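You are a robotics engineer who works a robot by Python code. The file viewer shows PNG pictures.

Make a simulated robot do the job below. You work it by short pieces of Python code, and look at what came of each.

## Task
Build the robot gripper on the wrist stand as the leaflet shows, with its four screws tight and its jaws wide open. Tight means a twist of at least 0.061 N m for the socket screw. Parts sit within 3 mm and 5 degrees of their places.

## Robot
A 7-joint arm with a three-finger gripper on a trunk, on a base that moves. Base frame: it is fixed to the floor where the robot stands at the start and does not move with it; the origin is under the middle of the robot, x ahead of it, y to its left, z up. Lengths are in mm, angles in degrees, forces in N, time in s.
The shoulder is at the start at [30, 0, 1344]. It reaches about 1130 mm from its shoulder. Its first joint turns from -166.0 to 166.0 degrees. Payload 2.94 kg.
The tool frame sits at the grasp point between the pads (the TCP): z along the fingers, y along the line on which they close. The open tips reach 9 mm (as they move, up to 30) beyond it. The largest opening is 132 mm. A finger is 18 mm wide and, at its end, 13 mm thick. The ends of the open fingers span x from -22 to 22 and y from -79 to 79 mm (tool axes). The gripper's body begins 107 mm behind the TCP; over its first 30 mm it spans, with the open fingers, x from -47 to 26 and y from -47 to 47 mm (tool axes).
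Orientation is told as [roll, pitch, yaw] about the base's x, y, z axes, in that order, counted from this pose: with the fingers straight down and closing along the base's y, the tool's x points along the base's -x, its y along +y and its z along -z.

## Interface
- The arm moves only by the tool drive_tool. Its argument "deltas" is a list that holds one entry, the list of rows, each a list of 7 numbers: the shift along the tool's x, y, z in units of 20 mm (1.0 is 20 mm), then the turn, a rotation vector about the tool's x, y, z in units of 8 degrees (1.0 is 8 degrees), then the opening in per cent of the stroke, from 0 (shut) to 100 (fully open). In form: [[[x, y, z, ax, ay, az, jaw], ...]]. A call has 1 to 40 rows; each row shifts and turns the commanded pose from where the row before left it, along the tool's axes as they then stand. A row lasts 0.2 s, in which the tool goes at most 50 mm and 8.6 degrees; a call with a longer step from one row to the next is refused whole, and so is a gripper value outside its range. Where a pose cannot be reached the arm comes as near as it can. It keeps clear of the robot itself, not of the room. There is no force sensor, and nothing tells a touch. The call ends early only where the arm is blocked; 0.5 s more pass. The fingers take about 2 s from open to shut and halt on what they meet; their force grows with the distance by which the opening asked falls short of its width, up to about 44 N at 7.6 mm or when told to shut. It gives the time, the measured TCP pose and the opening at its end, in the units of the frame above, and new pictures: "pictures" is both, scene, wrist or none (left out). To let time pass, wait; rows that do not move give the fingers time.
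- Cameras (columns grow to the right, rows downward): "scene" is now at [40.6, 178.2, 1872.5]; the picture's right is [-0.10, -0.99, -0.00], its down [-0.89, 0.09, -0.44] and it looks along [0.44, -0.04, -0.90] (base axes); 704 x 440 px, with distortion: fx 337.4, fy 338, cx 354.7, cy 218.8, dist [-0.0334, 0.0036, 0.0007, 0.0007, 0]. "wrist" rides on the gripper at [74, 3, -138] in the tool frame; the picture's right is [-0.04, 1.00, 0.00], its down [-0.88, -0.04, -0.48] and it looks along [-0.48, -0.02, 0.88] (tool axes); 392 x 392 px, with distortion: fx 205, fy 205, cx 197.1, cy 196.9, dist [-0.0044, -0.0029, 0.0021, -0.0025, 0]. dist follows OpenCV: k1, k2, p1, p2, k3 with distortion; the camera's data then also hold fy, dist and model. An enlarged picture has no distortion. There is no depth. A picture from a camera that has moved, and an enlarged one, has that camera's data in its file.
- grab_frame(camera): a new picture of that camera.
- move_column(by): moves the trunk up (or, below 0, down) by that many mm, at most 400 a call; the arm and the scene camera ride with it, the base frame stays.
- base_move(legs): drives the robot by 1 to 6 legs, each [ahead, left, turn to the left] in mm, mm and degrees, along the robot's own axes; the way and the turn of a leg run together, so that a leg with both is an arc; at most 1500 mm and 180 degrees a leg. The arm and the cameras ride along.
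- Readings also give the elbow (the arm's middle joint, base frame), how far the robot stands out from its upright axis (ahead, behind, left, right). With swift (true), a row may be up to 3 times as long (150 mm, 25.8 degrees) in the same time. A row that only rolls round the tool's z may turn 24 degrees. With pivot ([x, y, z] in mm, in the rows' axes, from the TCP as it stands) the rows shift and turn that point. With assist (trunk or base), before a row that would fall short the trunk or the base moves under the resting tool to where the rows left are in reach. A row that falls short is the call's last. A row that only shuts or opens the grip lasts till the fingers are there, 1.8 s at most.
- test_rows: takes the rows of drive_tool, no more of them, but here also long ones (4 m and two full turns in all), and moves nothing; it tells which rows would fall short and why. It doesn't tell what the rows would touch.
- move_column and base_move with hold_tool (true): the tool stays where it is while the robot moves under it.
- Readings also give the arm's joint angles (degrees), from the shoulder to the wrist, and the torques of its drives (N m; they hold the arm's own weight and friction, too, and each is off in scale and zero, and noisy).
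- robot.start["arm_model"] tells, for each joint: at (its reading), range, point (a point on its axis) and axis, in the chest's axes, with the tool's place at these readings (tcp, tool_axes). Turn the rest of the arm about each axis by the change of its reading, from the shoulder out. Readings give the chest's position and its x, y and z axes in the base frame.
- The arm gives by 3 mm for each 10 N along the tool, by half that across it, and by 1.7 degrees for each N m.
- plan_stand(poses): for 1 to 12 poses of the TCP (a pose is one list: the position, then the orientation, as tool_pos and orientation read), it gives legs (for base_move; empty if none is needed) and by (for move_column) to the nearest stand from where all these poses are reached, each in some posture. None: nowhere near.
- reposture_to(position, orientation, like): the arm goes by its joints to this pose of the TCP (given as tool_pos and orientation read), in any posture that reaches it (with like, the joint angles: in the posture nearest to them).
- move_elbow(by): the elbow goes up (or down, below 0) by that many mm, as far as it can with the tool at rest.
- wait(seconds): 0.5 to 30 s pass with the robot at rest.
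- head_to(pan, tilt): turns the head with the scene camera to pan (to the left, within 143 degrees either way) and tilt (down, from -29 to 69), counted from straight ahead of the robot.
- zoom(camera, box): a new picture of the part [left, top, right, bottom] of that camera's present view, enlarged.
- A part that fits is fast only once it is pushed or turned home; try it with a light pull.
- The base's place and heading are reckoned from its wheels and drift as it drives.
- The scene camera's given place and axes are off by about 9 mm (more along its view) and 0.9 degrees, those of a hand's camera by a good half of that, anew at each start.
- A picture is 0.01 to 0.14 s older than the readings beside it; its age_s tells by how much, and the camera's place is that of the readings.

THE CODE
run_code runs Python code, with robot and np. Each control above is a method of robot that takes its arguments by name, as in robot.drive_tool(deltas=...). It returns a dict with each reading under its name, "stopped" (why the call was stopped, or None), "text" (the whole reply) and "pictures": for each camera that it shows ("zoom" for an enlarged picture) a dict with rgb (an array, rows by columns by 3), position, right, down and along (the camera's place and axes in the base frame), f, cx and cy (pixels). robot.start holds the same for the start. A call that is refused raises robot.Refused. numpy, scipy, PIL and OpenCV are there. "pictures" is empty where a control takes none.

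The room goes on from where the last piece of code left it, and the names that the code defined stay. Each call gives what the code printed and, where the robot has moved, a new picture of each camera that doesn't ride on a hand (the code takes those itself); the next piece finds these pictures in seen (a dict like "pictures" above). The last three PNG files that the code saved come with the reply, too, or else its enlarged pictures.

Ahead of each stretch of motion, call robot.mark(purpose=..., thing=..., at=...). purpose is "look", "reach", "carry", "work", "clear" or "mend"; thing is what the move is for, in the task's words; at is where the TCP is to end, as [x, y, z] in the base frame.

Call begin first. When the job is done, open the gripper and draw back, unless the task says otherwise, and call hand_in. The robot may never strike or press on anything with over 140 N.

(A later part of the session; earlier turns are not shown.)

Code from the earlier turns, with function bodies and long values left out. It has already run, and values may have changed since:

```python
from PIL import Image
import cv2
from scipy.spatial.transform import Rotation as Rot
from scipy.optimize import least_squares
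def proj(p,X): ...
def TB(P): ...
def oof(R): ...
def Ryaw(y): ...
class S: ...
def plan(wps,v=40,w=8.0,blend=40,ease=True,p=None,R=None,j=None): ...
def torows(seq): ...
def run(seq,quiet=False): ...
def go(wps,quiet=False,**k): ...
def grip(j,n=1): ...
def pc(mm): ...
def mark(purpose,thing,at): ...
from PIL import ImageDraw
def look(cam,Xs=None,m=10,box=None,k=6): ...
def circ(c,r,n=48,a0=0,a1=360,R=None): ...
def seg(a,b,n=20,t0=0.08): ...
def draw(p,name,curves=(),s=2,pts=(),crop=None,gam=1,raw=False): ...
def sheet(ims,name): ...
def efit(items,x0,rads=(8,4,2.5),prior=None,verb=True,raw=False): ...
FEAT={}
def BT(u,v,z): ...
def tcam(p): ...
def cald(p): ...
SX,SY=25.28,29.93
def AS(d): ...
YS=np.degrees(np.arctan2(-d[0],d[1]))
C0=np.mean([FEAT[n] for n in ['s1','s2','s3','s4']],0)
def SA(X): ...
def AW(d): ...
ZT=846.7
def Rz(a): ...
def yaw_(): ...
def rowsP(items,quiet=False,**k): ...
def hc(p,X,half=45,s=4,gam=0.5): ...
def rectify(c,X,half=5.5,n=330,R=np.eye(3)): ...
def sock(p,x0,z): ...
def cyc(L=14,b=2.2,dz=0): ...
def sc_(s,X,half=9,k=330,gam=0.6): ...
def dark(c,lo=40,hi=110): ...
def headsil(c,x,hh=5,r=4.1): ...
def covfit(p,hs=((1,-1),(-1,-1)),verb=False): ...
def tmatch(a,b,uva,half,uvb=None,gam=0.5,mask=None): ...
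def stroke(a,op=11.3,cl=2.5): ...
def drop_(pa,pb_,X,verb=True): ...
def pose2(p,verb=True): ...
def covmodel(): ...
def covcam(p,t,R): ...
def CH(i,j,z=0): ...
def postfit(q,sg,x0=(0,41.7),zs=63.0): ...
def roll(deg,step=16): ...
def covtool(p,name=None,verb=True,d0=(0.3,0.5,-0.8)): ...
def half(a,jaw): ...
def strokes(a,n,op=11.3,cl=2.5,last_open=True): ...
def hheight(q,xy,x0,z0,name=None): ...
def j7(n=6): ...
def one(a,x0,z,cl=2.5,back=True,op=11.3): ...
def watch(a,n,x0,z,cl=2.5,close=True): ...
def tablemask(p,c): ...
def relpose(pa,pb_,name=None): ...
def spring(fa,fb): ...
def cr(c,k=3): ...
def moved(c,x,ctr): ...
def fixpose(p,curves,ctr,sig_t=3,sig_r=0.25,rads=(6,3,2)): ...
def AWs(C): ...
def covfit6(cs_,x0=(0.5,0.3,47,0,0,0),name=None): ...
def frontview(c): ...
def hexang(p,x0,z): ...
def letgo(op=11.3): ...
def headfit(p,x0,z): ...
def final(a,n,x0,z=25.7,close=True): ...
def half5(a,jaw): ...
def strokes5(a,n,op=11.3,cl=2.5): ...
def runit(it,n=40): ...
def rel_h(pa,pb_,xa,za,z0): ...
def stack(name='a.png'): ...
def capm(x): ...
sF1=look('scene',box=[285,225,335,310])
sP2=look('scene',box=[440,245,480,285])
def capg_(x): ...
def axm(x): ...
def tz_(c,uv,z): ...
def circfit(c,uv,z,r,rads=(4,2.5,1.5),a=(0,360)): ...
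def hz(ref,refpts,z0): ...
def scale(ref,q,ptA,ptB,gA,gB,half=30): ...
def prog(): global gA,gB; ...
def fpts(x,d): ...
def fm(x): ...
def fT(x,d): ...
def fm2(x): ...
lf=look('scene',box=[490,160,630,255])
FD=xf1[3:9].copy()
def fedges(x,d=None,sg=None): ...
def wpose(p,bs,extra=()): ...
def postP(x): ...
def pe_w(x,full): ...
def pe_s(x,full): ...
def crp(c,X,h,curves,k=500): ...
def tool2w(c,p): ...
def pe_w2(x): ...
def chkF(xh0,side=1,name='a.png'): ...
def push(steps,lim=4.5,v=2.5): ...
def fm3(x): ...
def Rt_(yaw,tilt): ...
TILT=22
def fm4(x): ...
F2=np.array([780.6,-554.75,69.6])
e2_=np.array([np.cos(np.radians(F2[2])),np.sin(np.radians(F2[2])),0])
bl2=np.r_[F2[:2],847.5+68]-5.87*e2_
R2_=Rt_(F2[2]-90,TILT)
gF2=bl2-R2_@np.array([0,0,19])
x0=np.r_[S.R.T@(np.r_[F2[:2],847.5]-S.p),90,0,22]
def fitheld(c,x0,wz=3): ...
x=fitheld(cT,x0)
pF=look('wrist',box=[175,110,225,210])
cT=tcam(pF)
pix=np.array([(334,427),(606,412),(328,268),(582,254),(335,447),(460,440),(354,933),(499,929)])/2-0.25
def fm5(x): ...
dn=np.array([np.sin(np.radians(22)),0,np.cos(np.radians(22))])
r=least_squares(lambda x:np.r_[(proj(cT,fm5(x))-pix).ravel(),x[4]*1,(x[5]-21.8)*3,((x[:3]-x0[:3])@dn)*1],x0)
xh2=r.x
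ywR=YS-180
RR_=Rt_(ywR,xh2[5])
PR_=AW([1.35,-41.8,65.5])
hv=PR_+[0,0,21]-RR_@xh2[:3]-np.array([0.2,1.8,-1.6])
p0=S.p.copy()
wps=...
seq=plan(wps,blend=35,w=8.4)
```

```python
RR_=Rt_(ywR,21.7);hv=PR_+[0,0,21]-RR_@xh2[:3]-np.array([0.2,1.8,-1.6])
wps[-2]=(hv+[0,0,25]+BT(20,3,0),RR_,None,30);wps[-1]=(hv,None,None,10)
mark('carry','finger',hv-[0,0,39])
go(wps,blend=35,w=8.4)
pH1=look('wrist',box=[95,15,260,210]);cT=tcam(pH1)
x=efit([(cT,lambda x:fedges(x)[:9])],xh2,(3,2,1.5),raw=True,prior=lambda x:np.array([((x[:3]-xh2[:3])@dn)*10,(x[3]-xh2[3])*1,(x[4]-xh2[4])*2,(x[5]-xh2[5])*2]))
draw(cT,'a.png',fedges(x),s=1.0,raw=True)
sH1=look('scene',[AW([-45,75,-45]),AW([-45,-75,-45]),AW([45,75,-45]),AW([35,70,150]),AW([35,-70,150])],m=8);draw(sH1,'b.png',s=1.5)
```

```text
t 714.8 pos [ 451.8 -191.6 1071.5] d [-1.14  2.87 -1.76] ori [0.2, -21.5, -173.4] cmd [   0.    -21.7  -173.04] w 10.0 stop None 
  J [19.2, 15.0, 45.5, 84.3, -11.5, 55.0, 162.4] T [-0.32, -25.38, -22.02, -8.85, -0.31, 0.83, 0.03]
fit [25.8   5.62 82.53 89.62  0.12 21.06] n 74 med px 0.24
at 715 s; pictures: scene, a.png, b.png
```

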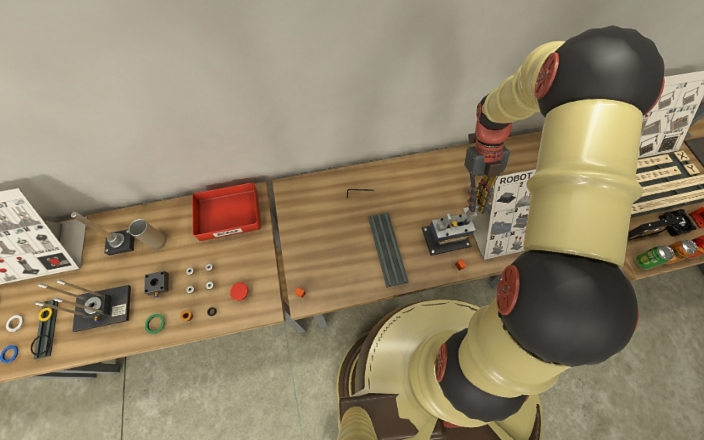

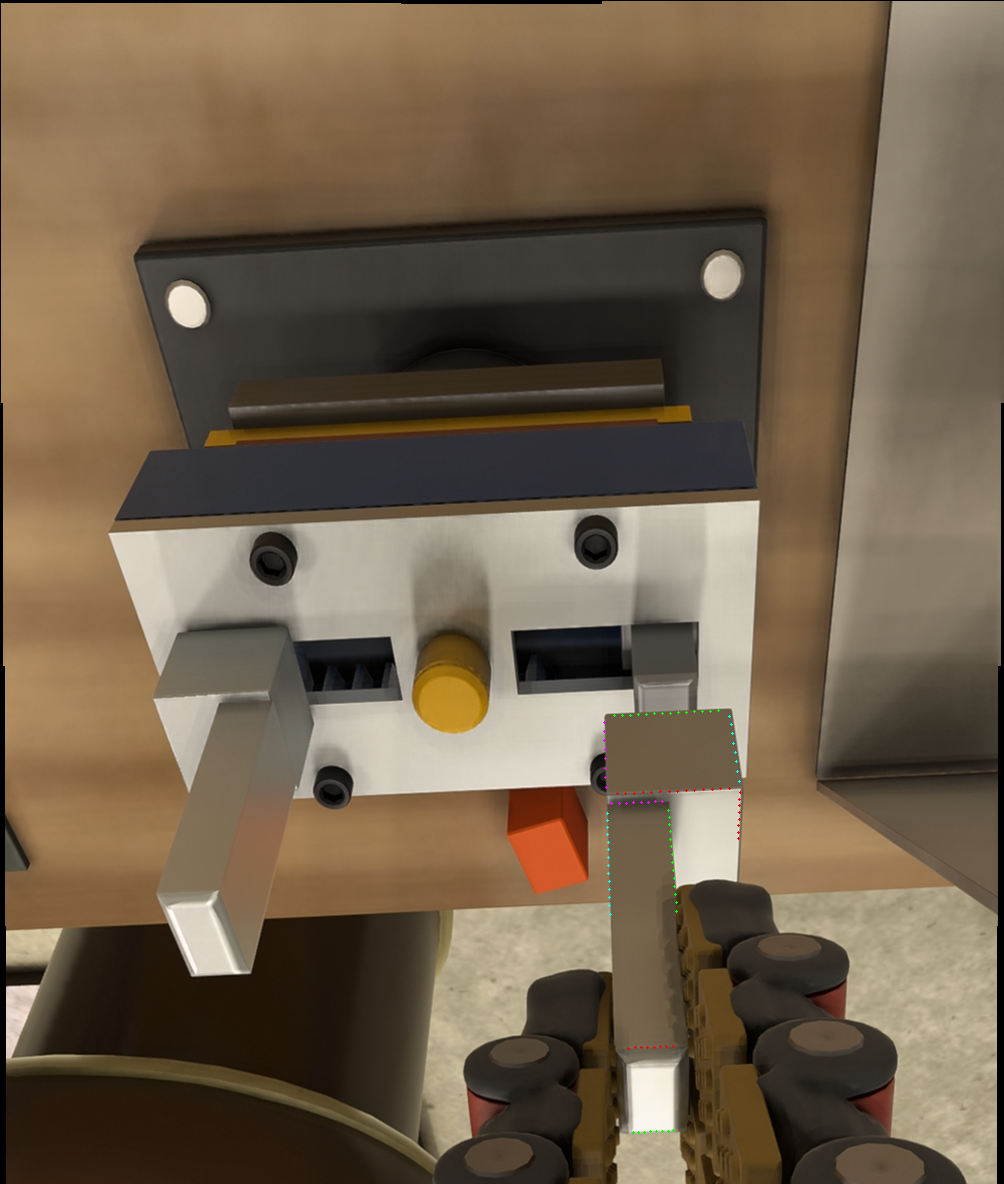

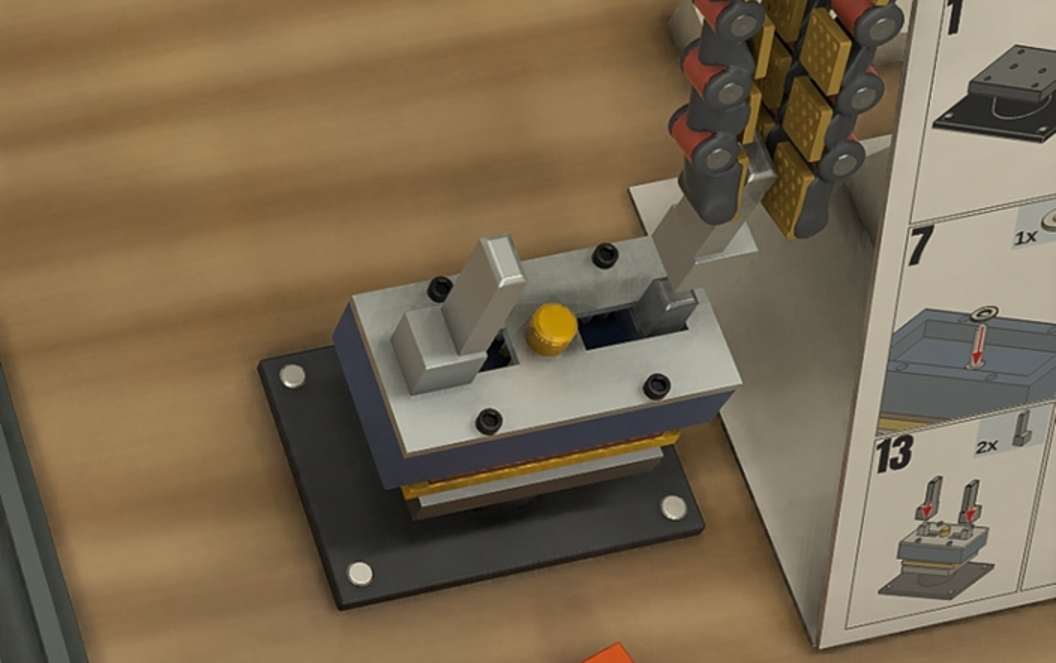

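```python
xh2=x
cwH=wpose(pH1,('b1','b4'),[circ(AW([i*SX+0.2,j*SY,51.6]),4.1,14,YS+110,YS+250) for i,j in ((1,1),(1,-1),(-1,1))])
csH=fixpose(sH1,[circ(FEAT[k],4.45,30) for k in ('b1','b2','b3')],C0,sig_r=0.02,rads=(3,2,1.5))
xr=efit([(cwH,lambda x:pe_w(x,0)),(csH,lambda x:pe_s(x,0)+[seg(postP(x)(-1,1,x[3]),postP(x)(-1,-1,x[3]),8,.2)])],[1.35,-41.8,0,63.94,11.95],(3,2,1.5),raw=True,prior=lambda x:np.array([x[2]*20,(x[3]-63.94)*5,(x[4]-11.95)*20]))
o,Rw=tool2w(cwH,pH1);print('TCP true-cmd',o-S.p,'block bottom',SA(o+Rw@xh2[:3]),'top',SA(o+Rw@fT(xh2,FD)(0,0,77)),'ori',oof(Rw))
P=fT(xh2,FD);a,b,h=FD[:3];e_=Rw@(P(1,0,0)-P(0,0,0));print('heading',np.degrees(np.arctan2(e_[1],e_[0]))-YS)
blk=[np.array([o+Rw@y for y in C]) for C in [seg(P(a/2,b/2,0),P(-a/2,b/2,0)),seg(P(a/2,b/2,h),P(-a/2,b/2,h)),seg(P(-a/2,b/2,0),P(-a/2,-b/2,0)),seg(P(a/2,b/2,0),P(a/2,b/2,h))]]
sheet([crp(cwH,AW([0,-41,58]),14,pe_w(xr,1),600),crp(csH,AW([0,-41,80]),26,pe_s(xr,1)+blk,600)],'a.png')
```

```text
fit [ 1.31  0.66  0.69  0.04 -0.13  0.11] n 108 med px 0.28
fit [-0.02 -0.06 -0.28  0.   -0.   -0.01] n 96 med px 0.23
fit [  1.18 -41.8    0.    63.95  11.96] n 40 med px 0.12
TCP true-cmd [-0.23  2.68 -1.58] block bottom [  1.56 -41.09  86.52] top [  2.04 -41.   163.52] ori [   0.19  -21.41 -173.44]
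heading -89.97558713069276
at 715 s; pictures: a.png
```

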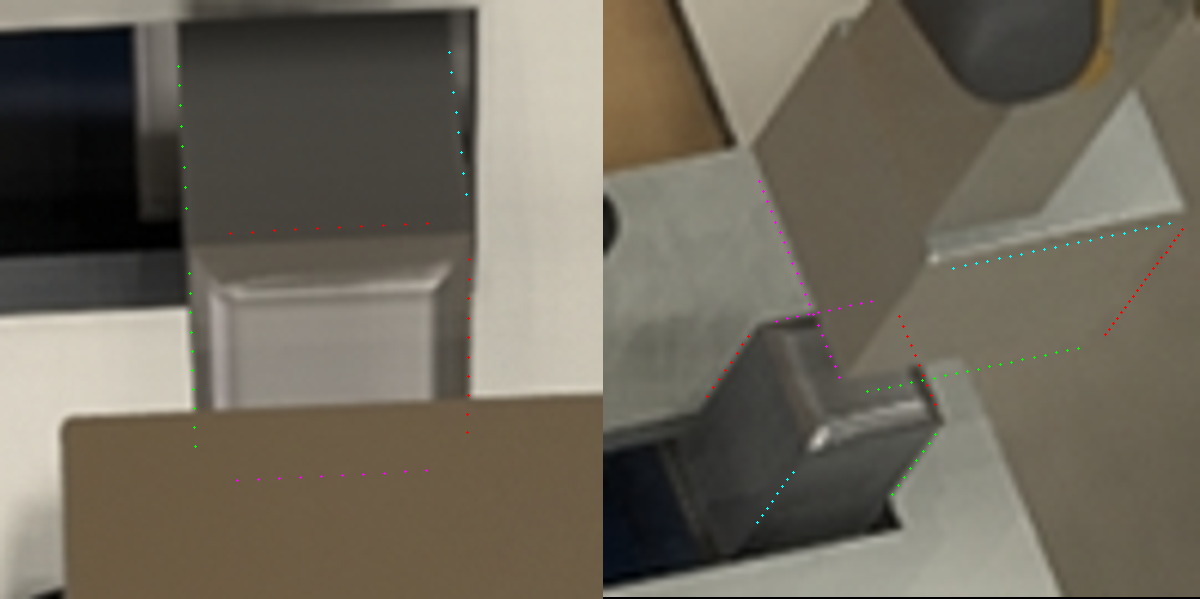

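```python
def wP(x):
    Rr=Rot.from_rotvec(AS([x[4],x[5],0]),degrees=True).as_matrix()@Rz(YS+x[3]);o=AW(x[:3]);return lambda i,j,z:o+Rr@np.array([i,j,z])
a,b,h,t_,wb,H=FD
def bw(x):   # right finger (heading -90: local j=+ is the back side), seen from behind
    P=wP(x);return [seg(P(a/2,b/2,h),P(-a/2,b/2,h),14),seg(P(a/2,b/2,0),P(-a/2,b/2,0),14),seg(P(a/2,b/2,0),P(a/2,b/2,h),8),seg(P(-a/2,b/2,0),P(-a/2,b/2,h),8)]
def bs(x):
    P=wP(x);return [seg(P(a/2,-b/2,h),P(-a/2,-b/2,h),14),seg(P(0,-b/2,0),P(-a/2,-b/2,0),8),seg(P(-a/2,b/2,0),P(-a/2,-b/2,0),12),seg(P(a/2,-b/2,h),P(a/2,0,h),8),seg(P(-a/2,b/2,0),P(-a/2,b/2,h),8)]
xb=efit([(cwH,bw),(csH,bs)],[2.3,-41.1,87.7,-90,0,0.3],(3,2,1.5),raw=True,prior=lambda x:np.array([(x[3]+90)*2,x[4]*5,(x[5]-.3)*5]))
def pe_w3(x):
    P=postP(x);H=x[3];return [seg(P(1,1,49),P(1,1,H-1),8),seg(P(1,-1,49),P(1,-1,H-1),8),seg(P(1,1,H),P(1,-1,H),10,.15)]
def pe_s3(x):
    P=postP(x);H=x[3];return [seg(P(1,1,52),P(1,1,H-1),8),seg(P(-1,-1,50),P(-1,-1,H-1),8),seg(P(1,1,H),P(1,0.2,H),6,.15),seg(P(-.3,-1,H),P(-1,-1,H),5,.15)]
xr=efit([(cwH,pe_w3),(csH,pe_s3)],[0.8,-41.8,0,63.94,11.95],(2,1.5),raw=True,prior=lambda x:np.array([x[2]*20,(x[3]-63.94)*1,(x[4]-11.95)*20]))
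sheet([crp(cwH,AW([0,-41,75]),20,pe_w3(xr)+bw(xb),600),crp(csH,AW([0,-41,80]),26,pe_s3(xr)+bs(xb),600)],'a.png')
```

```text
fit [  2.69 -41.05  87.27 -90.14  -0.26  -0.77] n 86 med px 0.09
fit [  1.06 -41.7   -0.    64.63  11.95] n 53 med px 0.11
at 715 s; pictures: a.png
```

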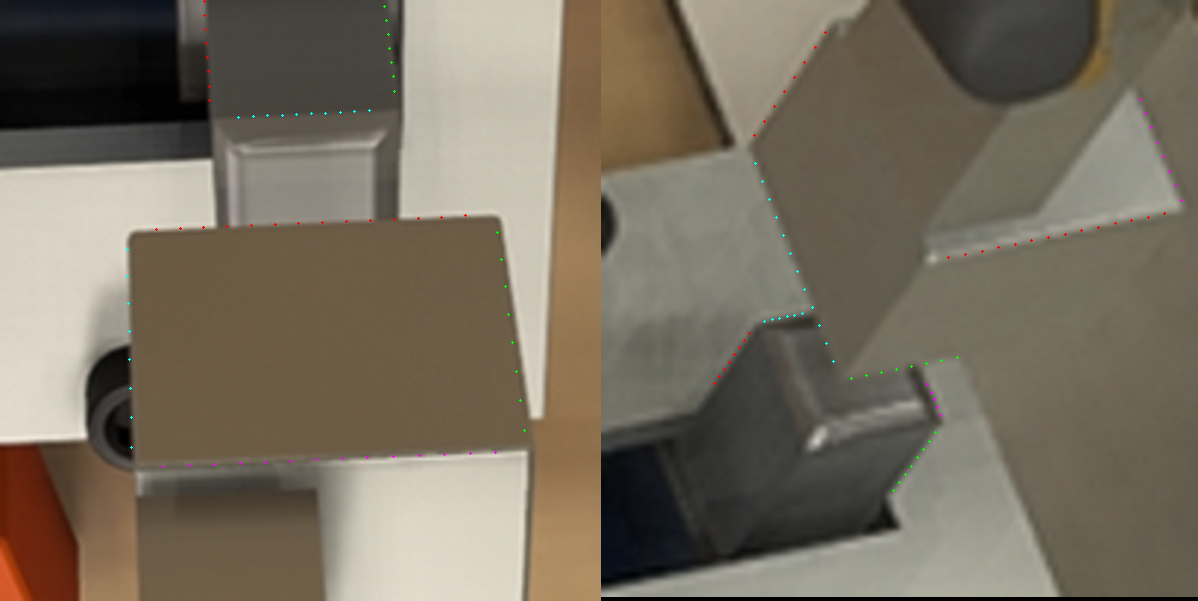

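```python
p0=S.p+AS([-1.55,-0.6,0])
go([(p0+[0,0,-16],None,None,8),(p0+[0,0,-30],None,None,3.5)],blend=1)
def chkR(name='a.png'):
    p=look('wrist',box=[95,15,260,210]);c=tcam(p)
    x=efit([(c,lambda x:fedges(x)[:9])],xh2,(5,3,1.5),raw=True,prior=lambda x:np.array([((x[:3]-xh2[:3])@dn)*3,(x[3]-xh2[3])*1,(x[4]-xh2[4])*2,(x[5]-xh2[5])*1]))
    s=look('scene',[AW([-45,75,-45]),AW([-45,-75,-45]),AW([45,75,-45]),AW([35,70,150]),AW([35,-70,150])],m=8)
    X=AW([0,-41,60]);sheet([crp(cald(p),X,30,[],600),crp(cald(s),X,40,[],600)],name);return p,s,x
pH2,sH2,x=chkR()
```

```text
t 716.9 pos [ 450.7 -193.9 1042.1] d [-0.77  1.36 -1.16] ori [0.1, -21.5, -173.3] cmd [   0.    -21.7  -173.04] w 10.0 stop None 
  J [19.5, 17.8, 46.6, 83.1, -11.9, 52.4, 162.8] T [-0.42, -25.24, -22.02, -8.98, -0.46, 0.64, 0.03]
fit [26.95  5.67 78.62 89.53  0.06 20.41] n 82 med px 0.20
at 717 s; pictures: scene, a.png
```

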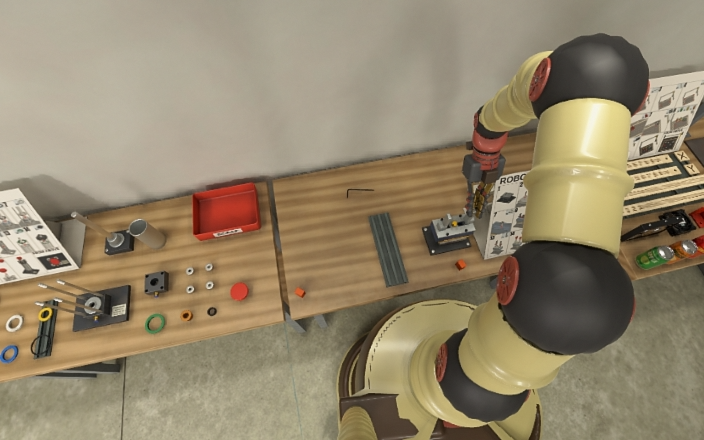

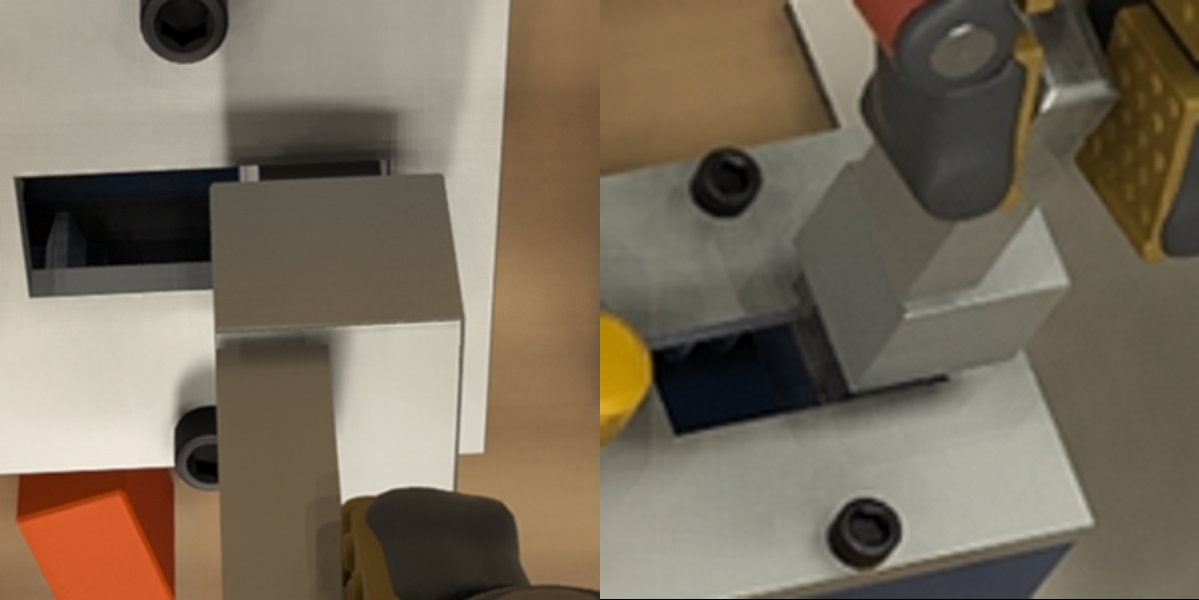

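```python
print('in-hand shift px',[(tmatch(pH1,pH2,uv,14)-uv).round(2) for uv in (np.array([650.,1120]),np.array([655.,795]))])
mark('work','finger',S.p-[0,0,10])
push([8,3,2],lim=3)
pH3,sH3,x=chkR()
print('in-hand shift px',[(tmatch(pH1,pH3,uv,14)-uv).round(2) for uv in (np.array([650.,1120]),np.array([655.,795]))])
def bothR(p,s,x0):
    cw_=wpose(p,('b1','b4'),[circ(AW([i*SX+0.2,j*SY,51.6]),4.1,14,YS+110,YS+250) for i,j in ((1,1),(1,-1),(-1,1))])
    cs_=fixpose(s,[circ(FEAT[k],4.45,30) for k in ('b1','b2','b3')],C0,sig_r=0.02,rads=(3,2,1.5))
    x=efit([(cw_,bw),(cs_,bs)],x0,(5,3,1.5),raw=True,prior=lambda x:np.array([(x[3]+90)*2,x[4]*5,(x[5])*5]))
    sheet([crp(cw_,AW([0,-41,60]),25,bw(x),600),crp(cs_,AW([0,-41,60]),30,bs(x),600)],'a.png');return x
xb=bothR(pH3,sH3,[1.2,-41.7,47.3,-90,0,0])
```

```text
in-hand shift px [array([ 0.3, -0.2]), array([ 0.43, -0.28])]
down 8.0 read 7.6 T [-0.13, -25.34, -22.09, -8.6, -0.37, 0.7, 0.05]
down 11.0 read 10.1 T [-0.92, -23.83, -20.71, -8.17, -0.39, 0.2, 0.08]
down 13.0 read 10.1 T [-0.99, -21.69, -19.01, -7.97, -0.16, -0.75, 0.1]
fit [26.9   5.68 78.55 89.58  0.03 20.34] n 82 med px 0.17
in-hand shift px [array([-0.48, -0.14]), array([ 0.52, -0.57])]
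fit [-0.13  1.24 -2.09 -0.17 -0.6  -0.08] n 77 med px 0.34
fit [ 0.34 -0.1  -0.7   0.   -0.   -0.01] n 96 med px 0.29
fit [  1.5  -41.86  47.85 -87.97  -0.05  -1.44] n 73 med px 0.21
at 720 s; pictures: scene, a.png
```

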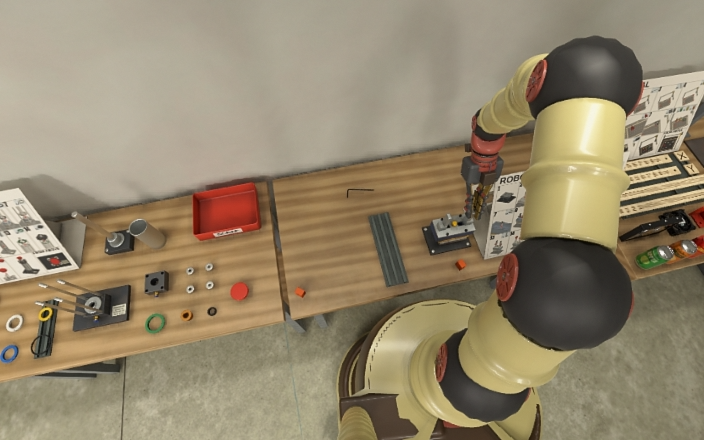

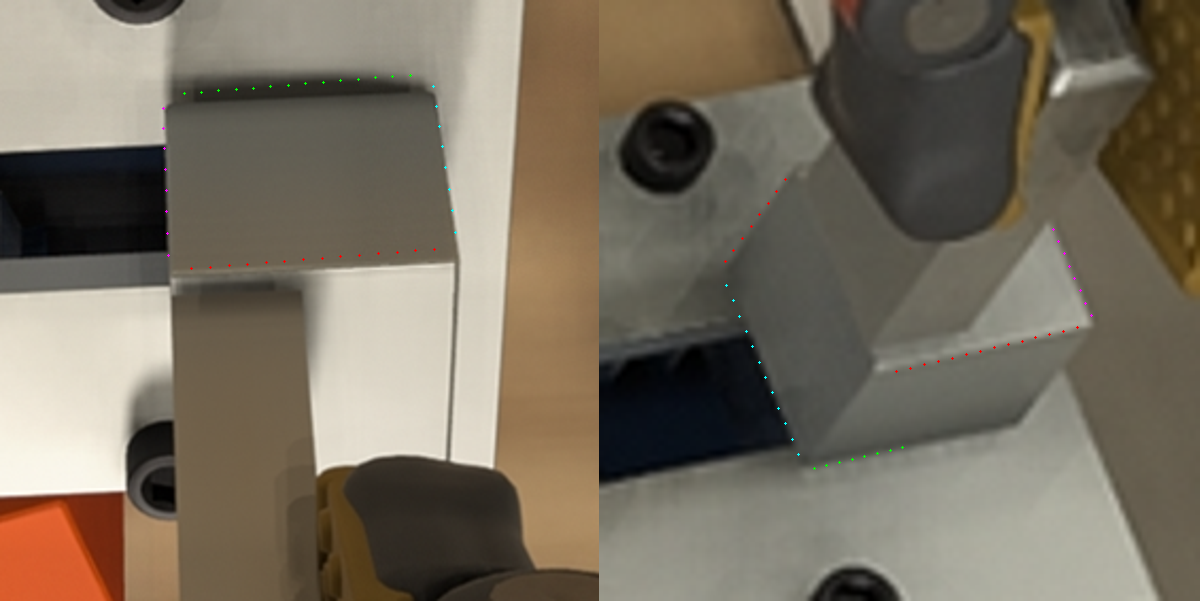

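```python
go([(S.p+[0,0,2.8]+AS([-0.4,-0.4,0]),None,None,2)],quiet=True)
mark('clear','finger',S.p+[0,0,40])
grip(pc(20))
# leaflet top view, rectified on the stand's base plate (100 x 140?) corners
src=np.array([(928,689),(1221,630),(1161,817),(864,875)],np.float32)/1.8
im=lf['rgb'];bp=np.array([(939.5,706.5),(1192.5,653.5),(1136,800),(890.5,853.5)],np.float32)/1.8-0.22
k=9;dst=np.array([(-60,-40),(60,-40),(60,40),(-60,40)],np.float32)*k+[75*k,52*k]
Hm=cv2.getPerspectiveTransform(bp,dst.astype(np.float32));o=cv2.warpPerspective(im,Hm,(150*k,104*k),flags=cv2.INTER_CUBIC)
I=Image.fromarray(o);d=ImageDraw.Draw(I)
for v in range(-60,61,5): d.line([(75+v)*k,52*k-(120 if v%10 else 140),(75+v)*k,52*k-160],fill='cyan');d.text(((75+v)*k-6,52*k-175),str(v),fill='blue') if v%10==0 else None
I.save('a.png')
cP=cald(sP2);uv=proj(cP,np.array([[342,-184,860]]))[0];cQ=cald(sF1);uq=proj(cQ,np.array([[303,323,860]]))[0];print(uv,uq)
sheet([draw(cP,None,s=6,crop=[int(uv[0]-50),int(uv[1]-50),int(uv[0]+50),int(uv[1]+50)],raw=True),draw(cQ,None,s=6,crop=[int(uq[0]-50),int(uq[1]-50),int(uq[0]+50),int(uq[1]+50)],raw=True)],'b.png')
```

```text
t 720.9 pos [ 450.7 -194.2 1031.4] d [-0.42  1.5  -1.66] ori [0.0, -21.7, -173.3] cmd [   0.    -21.7  -173.04] w 19.6 stop None 
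  J [19.5, 18.8, 46.9, 82.6, -11.9, 51.7, 162.8] T [-1.14, -25.97, -21.14, -7.74, -0.32, 0.69, 0.1]
[357.63 215.17] [301.42 401.85]
at 721 s; pictures: scene, a.png, b.png
```

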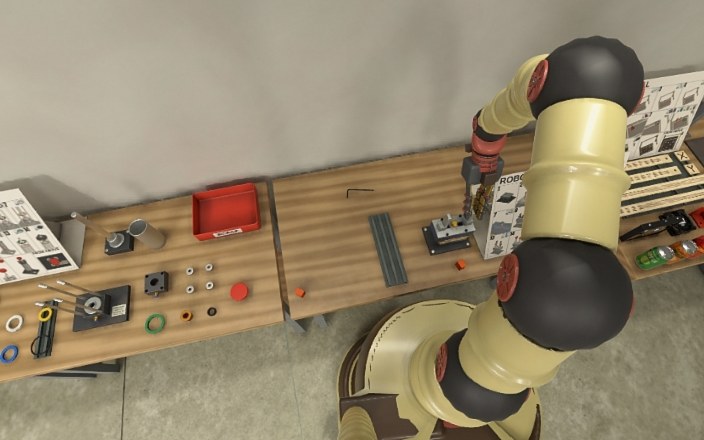

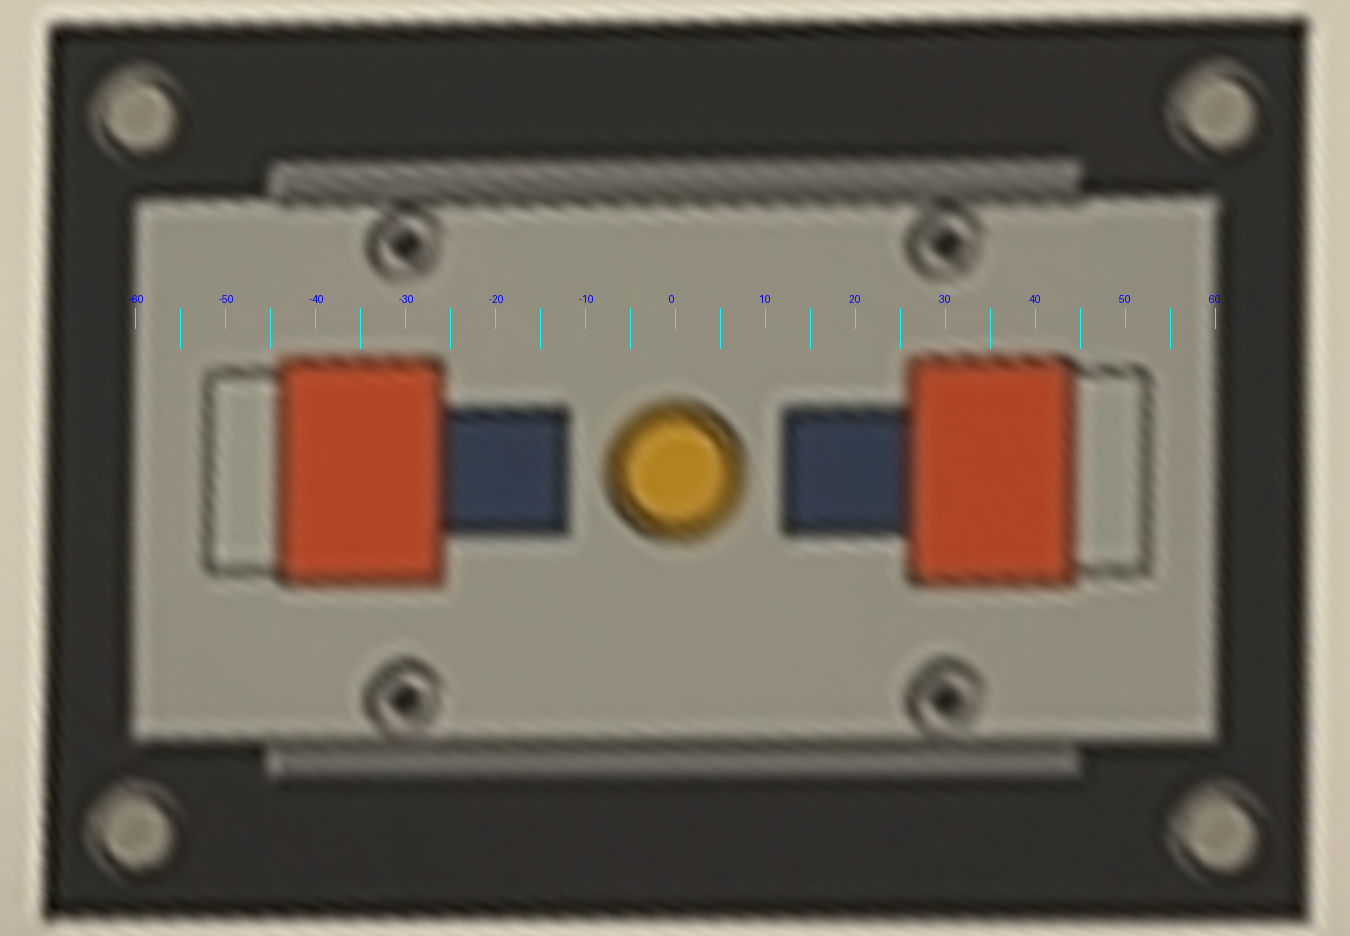

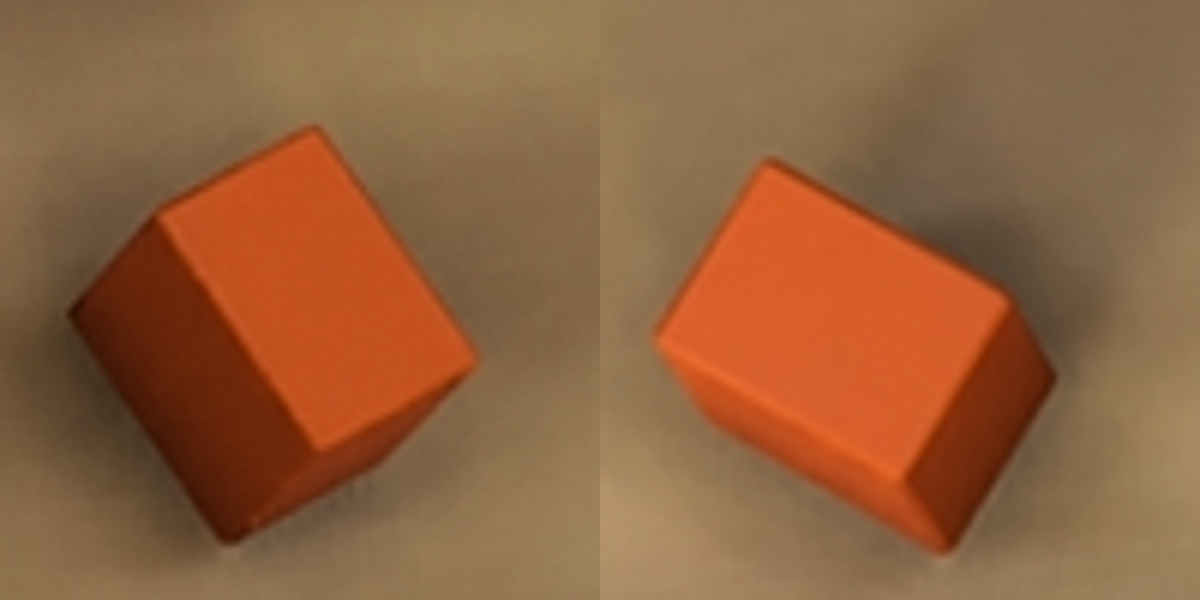

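```python
def padP(x,d):
    Rp=Rz(x[2]);o=np.array([x[0],x[1],ZT]);return lambda i,j,z:o+Rp@np.array([i*d[0]/2,j*d[1]/2,0])+[0,0,z*d[2]]
px2=np.array([(157,212),(316,122),(482,358),(318,452),(67,314),(229,549),(385,460)])/6+[307,165]-0.42
px1=(np.array([(653,343),(768,154),(1010,295),(903,484),(700,415),(945,558),(1058,377)])-[600,0])/6+[251,351]-0.42
def pm(x,d): P=padP(x,d);return np.array([P(1,1,1),P(1,-1,1),P(-1,-1,1),P(-1,1,1),P(1,1,0),P(-1,1,0),P(-1,-1,0)])
r=least_squares(lambda x:np.r_[(proj(cP,pm(x[:3],x[6:]))-px2).ravel(),(proj(cQ,pm(x[3:6],x[6:]))-px1).ravel()],[342,-184,25,305,323,55,25,18,30]);print(r.x,np.abs(r.fun).max())
PD2,PD1,PDD=r.x[:3],r.x[3:6],r.x[6:];print(TB([*PD2[:2],0]),TB([*PD1[:2],0]))
```

```text
[ 339.02 -179.91   22.57  298.86  327.02   55.71   24.53   17.53   28.51] 0.7136796543047126
[ 316.8  -216.65    0.  ] [333.52 291.59   0.  ]
at 721 s; pictures: none, as the robot has not moved
```

```python
ywp=PD2[2]-90;gP=np.r_[PD2[:2],892.0];hv=gP+[0,0,32];p0=S.p.copy()
wps=[(p0+[0,0,45],None,None,16),(np.r_[gP[:2],1068]+BT(8,0,0),Rt_(-105,4),pc(40),30),(hv+[0,0,30],ywp,None,35),(hv,None,None,12)]
seq=plan(wps,blend=25,w=8.4);print(len(seq),robot.test_rows(deltas=[torows(seq)[:40]])['text'])
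mark('reach','pad',gP)
run(seq)
pP=look('wrist',[np.r_[PD2[:2],ZT+28],np.r_[PD2[:2],ZT]],m=25);cT=tcam(pP)
def padT(x,d):
    Rr=Rot.from_rotvec([x[4],x[5],0],degrees=True).as_matrix()@Rot.from_rotvec([0,0,x[3]],degrees=True).as_matrix();o=np.array(x[:3])
    return lambda i,j,z:o+Rr@np.array([i*d[1]/2,j*d[0]/2,-z*d[2]])
def pedges(x,d=None,held=False):
    P=padT(x,PDD if d is None else d)
    E=[seg(P(1,1,1),P(1,-1,1),14),seg(P(-1,1,1),P(-1,-1,1),14),seg(P(1,1,0),P(1,-1,0),14)]
    if not held: E+=[seg(P(1,1,1),P(-1,1,1),10),seg(P(1,-1,1),P(-1,-1,1),10),seg(P(1,1,0),P(1,1,1),10),seg(P(1,-1,0),P(1,-1,1),10)]
    else: E+=[seg(P(1,1,0),P(1,1,.4),6),seg(P(1,-1,0),P(1,-1,.6),6)]
    return E
zb=S.p[2]-1.2-ZT
xp=efit([(cT,lambda x:pedges([x[0],x[1],zb,x[2],0,0],x[3:]))],[0,0,0,*PDD],(14,6,3,1.5),raw=True,prior=lambda x:(x[3:]-PDD)*2)
draw(cT,'a.png',pedges([xp[0],xp[1],zb,xp[2],0,0],xp[3:]),s=1.6,raw=True)
```

```text
20 every row is in reach
t 725.3 pos [ 339.1 -177.7  923.3] d [ 0.08  2.21 -0.7 ] ori [0.0, -0.3, -67.7] cmd [  0.     0.   -67.43] w 39.6 stop None 
  J [30.1, 16.2, 54.7, 105.9, -1.5, 2.9, 39.1] T [-1.08, -20.37, -16.0, -2.43, -0.06, -0.13, 0.07]
fit [-2.38 -0.02 -0.02 24.91 17.85 29.04] n 85 med px 0.22
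at 725 s; pictures: scene, a.png
```

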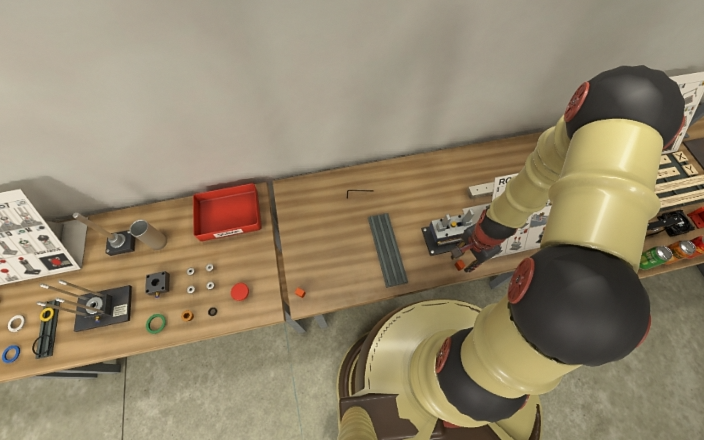

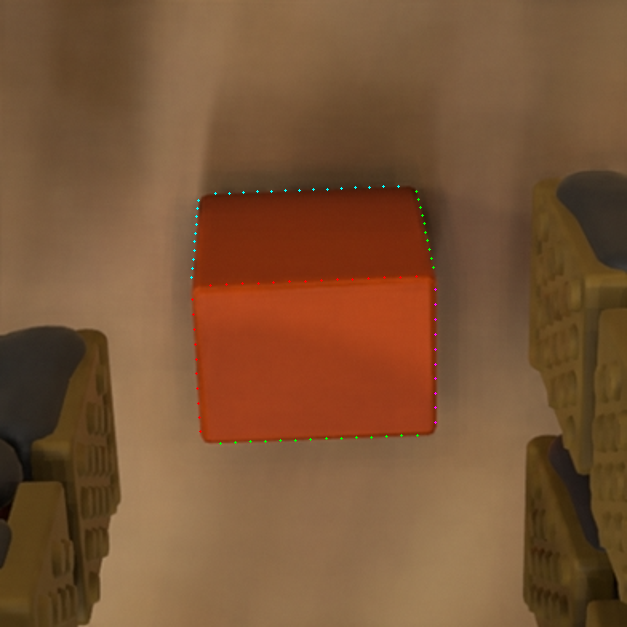

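```python
PDD=xp[3:].copy()
gP=S.p+S.R@np.array([xp[0],xp[1],32.0])
seq=plan([(gP+[0,0,18],None,pc(33),10),(gP,None,None,8)],blend=5);print(robot.test_rows(deltas=[torows(seq)])['text'])
run(seq)
grip(pc(18))
pP=look('wrist',box=[168,135,233,215]);cT=tcam(pP);zb=S.p[2]-1.2-ZT
def fitpad(c,x0,wz=3): return efit([(c,lambda x:pedges(x,held=True))],x0,(8,4,2,1.5),raw=True,prior=lambda x:np.array([(x[2]-x0[2])*wz*3,(x[3]-x0[3])*1,x[4]*5,x[5]*5]))
xq=fitpad(cT,[0,0,zb,0,0,0]);draw(cT,'a.png',pedges(xq,held=True),s=1.6,raw=True)
```

```text
every row is in reach
t 727.0 pos [ 340.9 -179.4  890.5] d [ 0.98  2.71 -1.5 ] ori [0.0, -0.2, -67.7] cmd [  0.     0.   -67.43] w 32.8 stop None 
  J [30.4, 20.9, 57.6, 100.7, -4.9, 0.6, 42.2] T [-0.87, -20.69, -16.51, -1.84, -0.02, 0.0, 0.04]
t 728.3 pos [ 340.5 -179.8  890.7] d [ 0.58  2.31 -1.3 ] ori [0.0, -0.2, -67.7] cmd [  0.     0.   -67.43] w 25.0 stop None 
  J [30.5, 21.0, 57.1, 101.1, -4.8, 0.5, 42.0] T [-0.75, -19.88, -15.44, -1.68, 0.06, -0.15, 0.05]
fit [ 0.41  0.04 43.22  0.2  -0.01 -0.27] n 55 med px 0.10
at 728 s; pictures: scene, a.png
```

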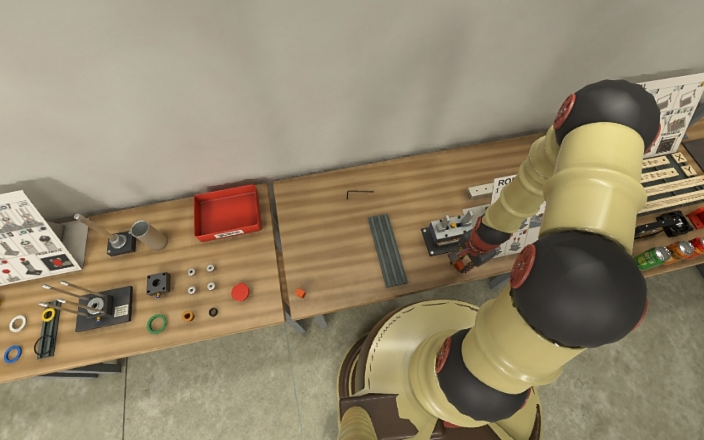

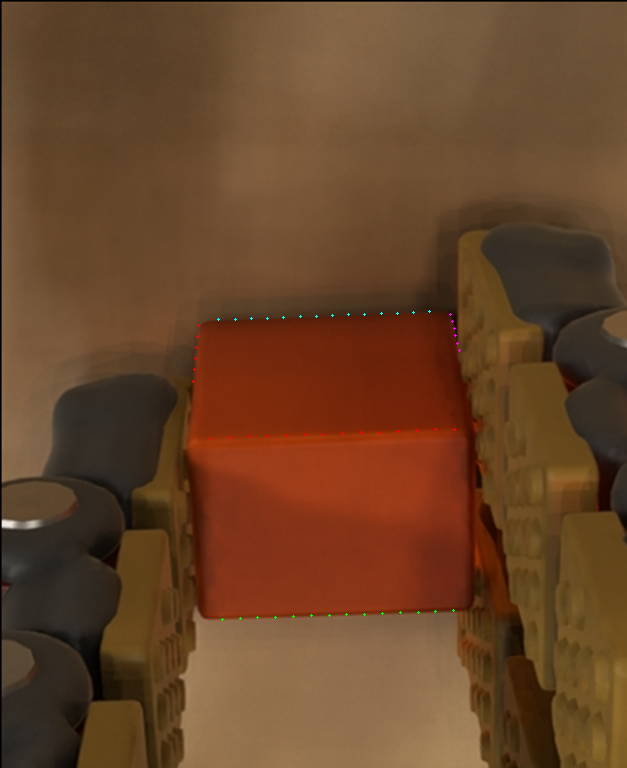

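```python
ywD=YS-90;BR_=AW([1.0,-35.8,126]);hv=BR_+[0,0,26.5]-Ryaw(ywD)@xq[:3]-np.array([0.3,1.3,-1.3]);p0=S.p.copy()
mark('carry','pad',hv-[0,0,50])
go([(p0+[0,0,30],None,None,16),(np.r_[p0[:2],1106]+BT(15,-3,0),ywD+3,None,42),(hv+[0,0,9],ywD,None,25),(hv,None,None,6)],blend=35)
pI=look('wrist',box=[125,40,280,215]);cT=tcam(pI);xq2=fitpad(cT,xq,wz=10)
draw(cT,'a.png',pedges(xq2,held=True),s=1.0,raw=True)
SB=[AW([-45,75,-45]),AW([-45,-75,-45]),AW([45,75,-45]),AW([35,70,190]),AW([35,-70,190])]
sI=look('scene',SB,m=8);draw(sI,'b.png',s=1.5)
```

```text
t 731.4 pos [ 446.4 -192.5 1094.9] d [ 0.56  2.38 -1.05] ori [0.1, 0.1, -82.8] cmd [  0.     0.   -83.04] w 25.0 stop None 
  J [25.2, 5.3, 41.1, 103.7, 0.4, 29.7, 57.3] T [-0.31, -20.85, -20.04, -8.34, 0.11, -0.18, 0.01]
fit [ 0.37 -0.01 43.22  0.17  0.02 -0.4 ] n 57 med px 0.11
at 731 s; pictures: scene, a.png, b.png
```

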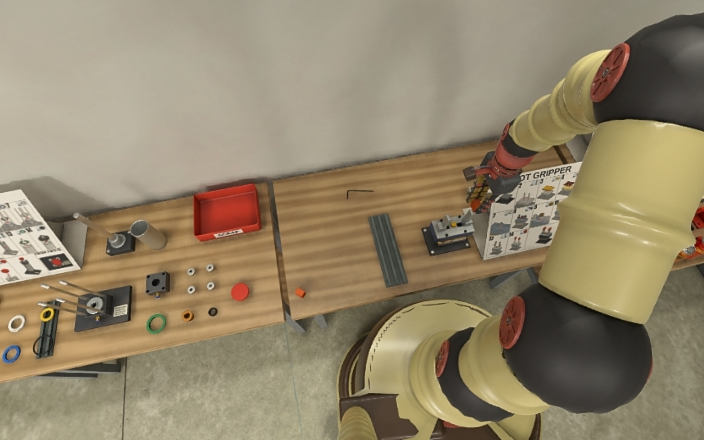

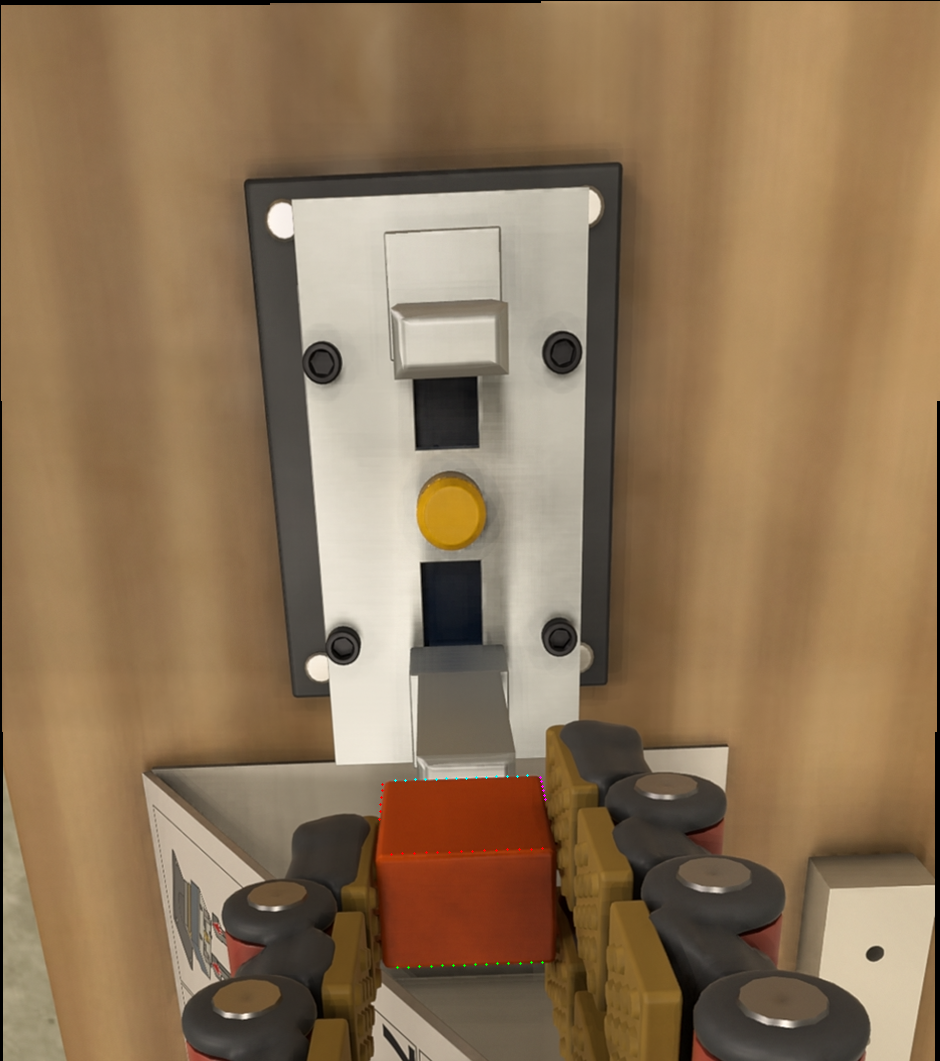

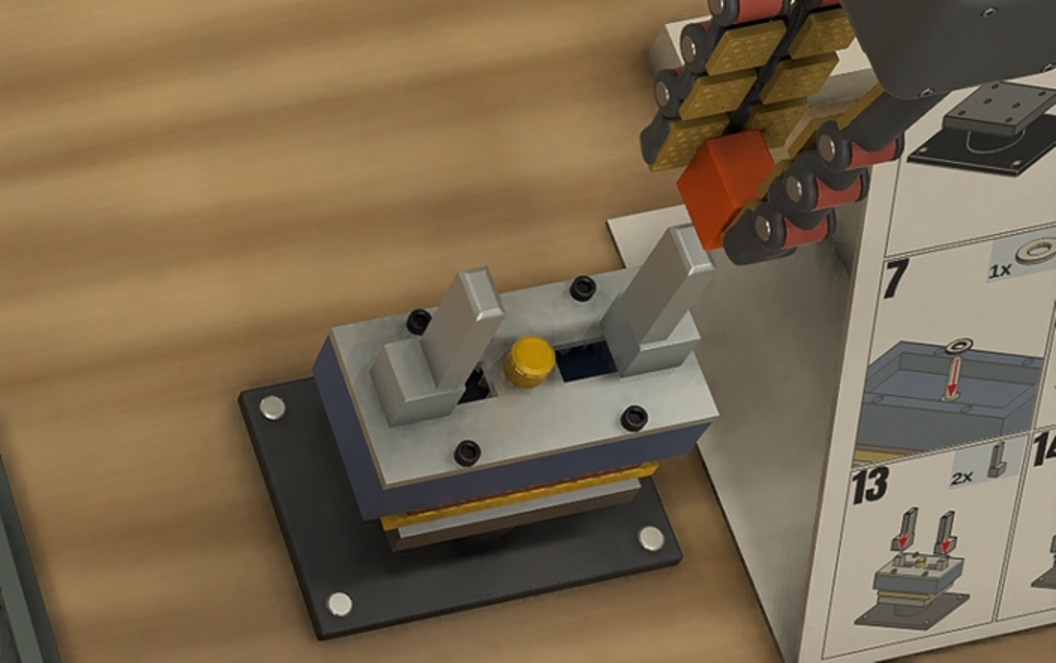

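```python
def wpose2(p):
    cur=[circ(FEAT['b2'],4.3,16,YS+100,YS+260),circ(FEAT['b1'],4.3,10,YS-50,YS+50),circ(FEAT['b3'],4.3,12,YS+120,YS+260)]+[circ(AW([i*SX+0.2,j*SY,51.6]),4.1,14,YS+200,YS+340) for i,j in ((1,1),(1,-1),(-1,1),(-1,-1))]
    return fixpose(p,cur,p['tp'],sig_r=0.12,rads=(10,5,2))
def spose(s): return fixpose(s,[circ(FEAT[k],4.45,30) for k in ('b1','b2','b3')],C0,sig_r=0.02,rads=(3,2,1.5))
cwI=wpose2(pI);csI=spose(sI)
def boxP(x,du,dv):
    Rp=Rz(YS+x[3]);o=AW(x[:3]);return lambda i,j,z=0:o+Rp@np.array([i*du/2,j*dv/2,z])
def bl_w(x,full=False):
    P=boxP(x,17.98,9.91);E=[seg(P(1,1),P(-1,1),14,.15),seg(P(1,1,-14),P(1,1,-1),8),seg(P(-1,1,-14),P(-1,1,-1),8)]
    if full: E=[seg(P(1,1),P(-1,1),14,.15),seg(P(1,-1),P(-1,-1),14,.15),seg(P(1,1),P(1,-1),8,.15),seg(P(-1,1),P(-1,-1),8,.15)]
    return E
def bl_s(x):
    P=boxP(x,17.98,9.91);return [seg(P(1,1,-14),P(1,1,-1),8),seg(P(-1,-1,-14),P(-1,-1,-1),8),seg(P(1,1),P(1,-1),8,.15),seg(P(-1,1,-14),P(-1,1,-1),8)]
xbR=efit([(cwI,bl_w),(csI,bl_s)],[1.3,-35.8,124.4,0],(8,4,2,1.5),raw=True,prior=lambda x:np.array([(x[2]-124.4)*1,x[3]*.3]))
xbL=efit([(cwI,lambda x:bl_w(x,1)),(csI,bl_s)],[1.0,35.8,124.4,0],(8,4,2,1.5),raw=True,prior=lambda x:np.array([(x[2]-124.4)*1,x[3]*.3]))
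def pd_w(x):
    P=boxP(x,*PDD[:2]);h=PDD[2];return [seg(P(1,1),P(-1,1),14),seg(P(1,1,h),P(-1,1,h),14),seg(P(1,-1,h),P(-1,-1,h),14),seg(P(1,1),P(1,1,10),6),seg(P(-1,1),P(-1,1,14),6)]
def pd_s(x):
    P=boxP(x,*PDD[:2]);h=PDD[2];return [seg(P(1,1),P(-1,1),14),seg(P(1,1),P(1,1,h),10),seg(P(1,1,h),P(1,-1,h),10),seg(P(-1,1),P(-1,0),6)]
o,Rw=tool2w(cwI,pI);x0=np.r_[SA(o+Rw@xq2[:3]),0];print('pad by wrist',x0,'TCP true-cmd',o-S.p)
xpd=efit([(cwI,pd_w),(csI,pd_s)],x0,(4,2,1.5),raw=True,prior=lambda x:np.array([x[3]*.3]))
print('pad-blade',xpd-xbR)
sheet([crp(cwI,AW([1,-35,140]),24,bl_w(xbR)+pd_w(xpd),600),crp(csI,AW([1,-35,140]),30,bl_s(xbR)+pd_s(xpd),600),crp(cwI,AW([1,35,124]),16,bl_w(xbL,1),300)],'a.png')
```

```text
fit [-0.29  0.09  1.3   0.11  0.24  0.03] n 99 med px 0.21
fit [ 0.09 -0.14 -0.49  0.   -0.   -0.  ] n 96 med px 0.21
fit [  1.54 -36.68 124.29  -0.7 ] n 61 med px 0.11
fit [  1.37  36.01 118.01   0.07] n 50 med px 0.26
pad by wrist [  0.34 -34.68 152.98   0.  ] TCP true-cmd [-0.34  2.21 -0.83]
fit [  0.35 -34.84 152.49  -0.07] n 75 med px 0.21
pad-blade [-1.19  1.84 28.19  0.64]
at 731 s; pictures: a.png
```

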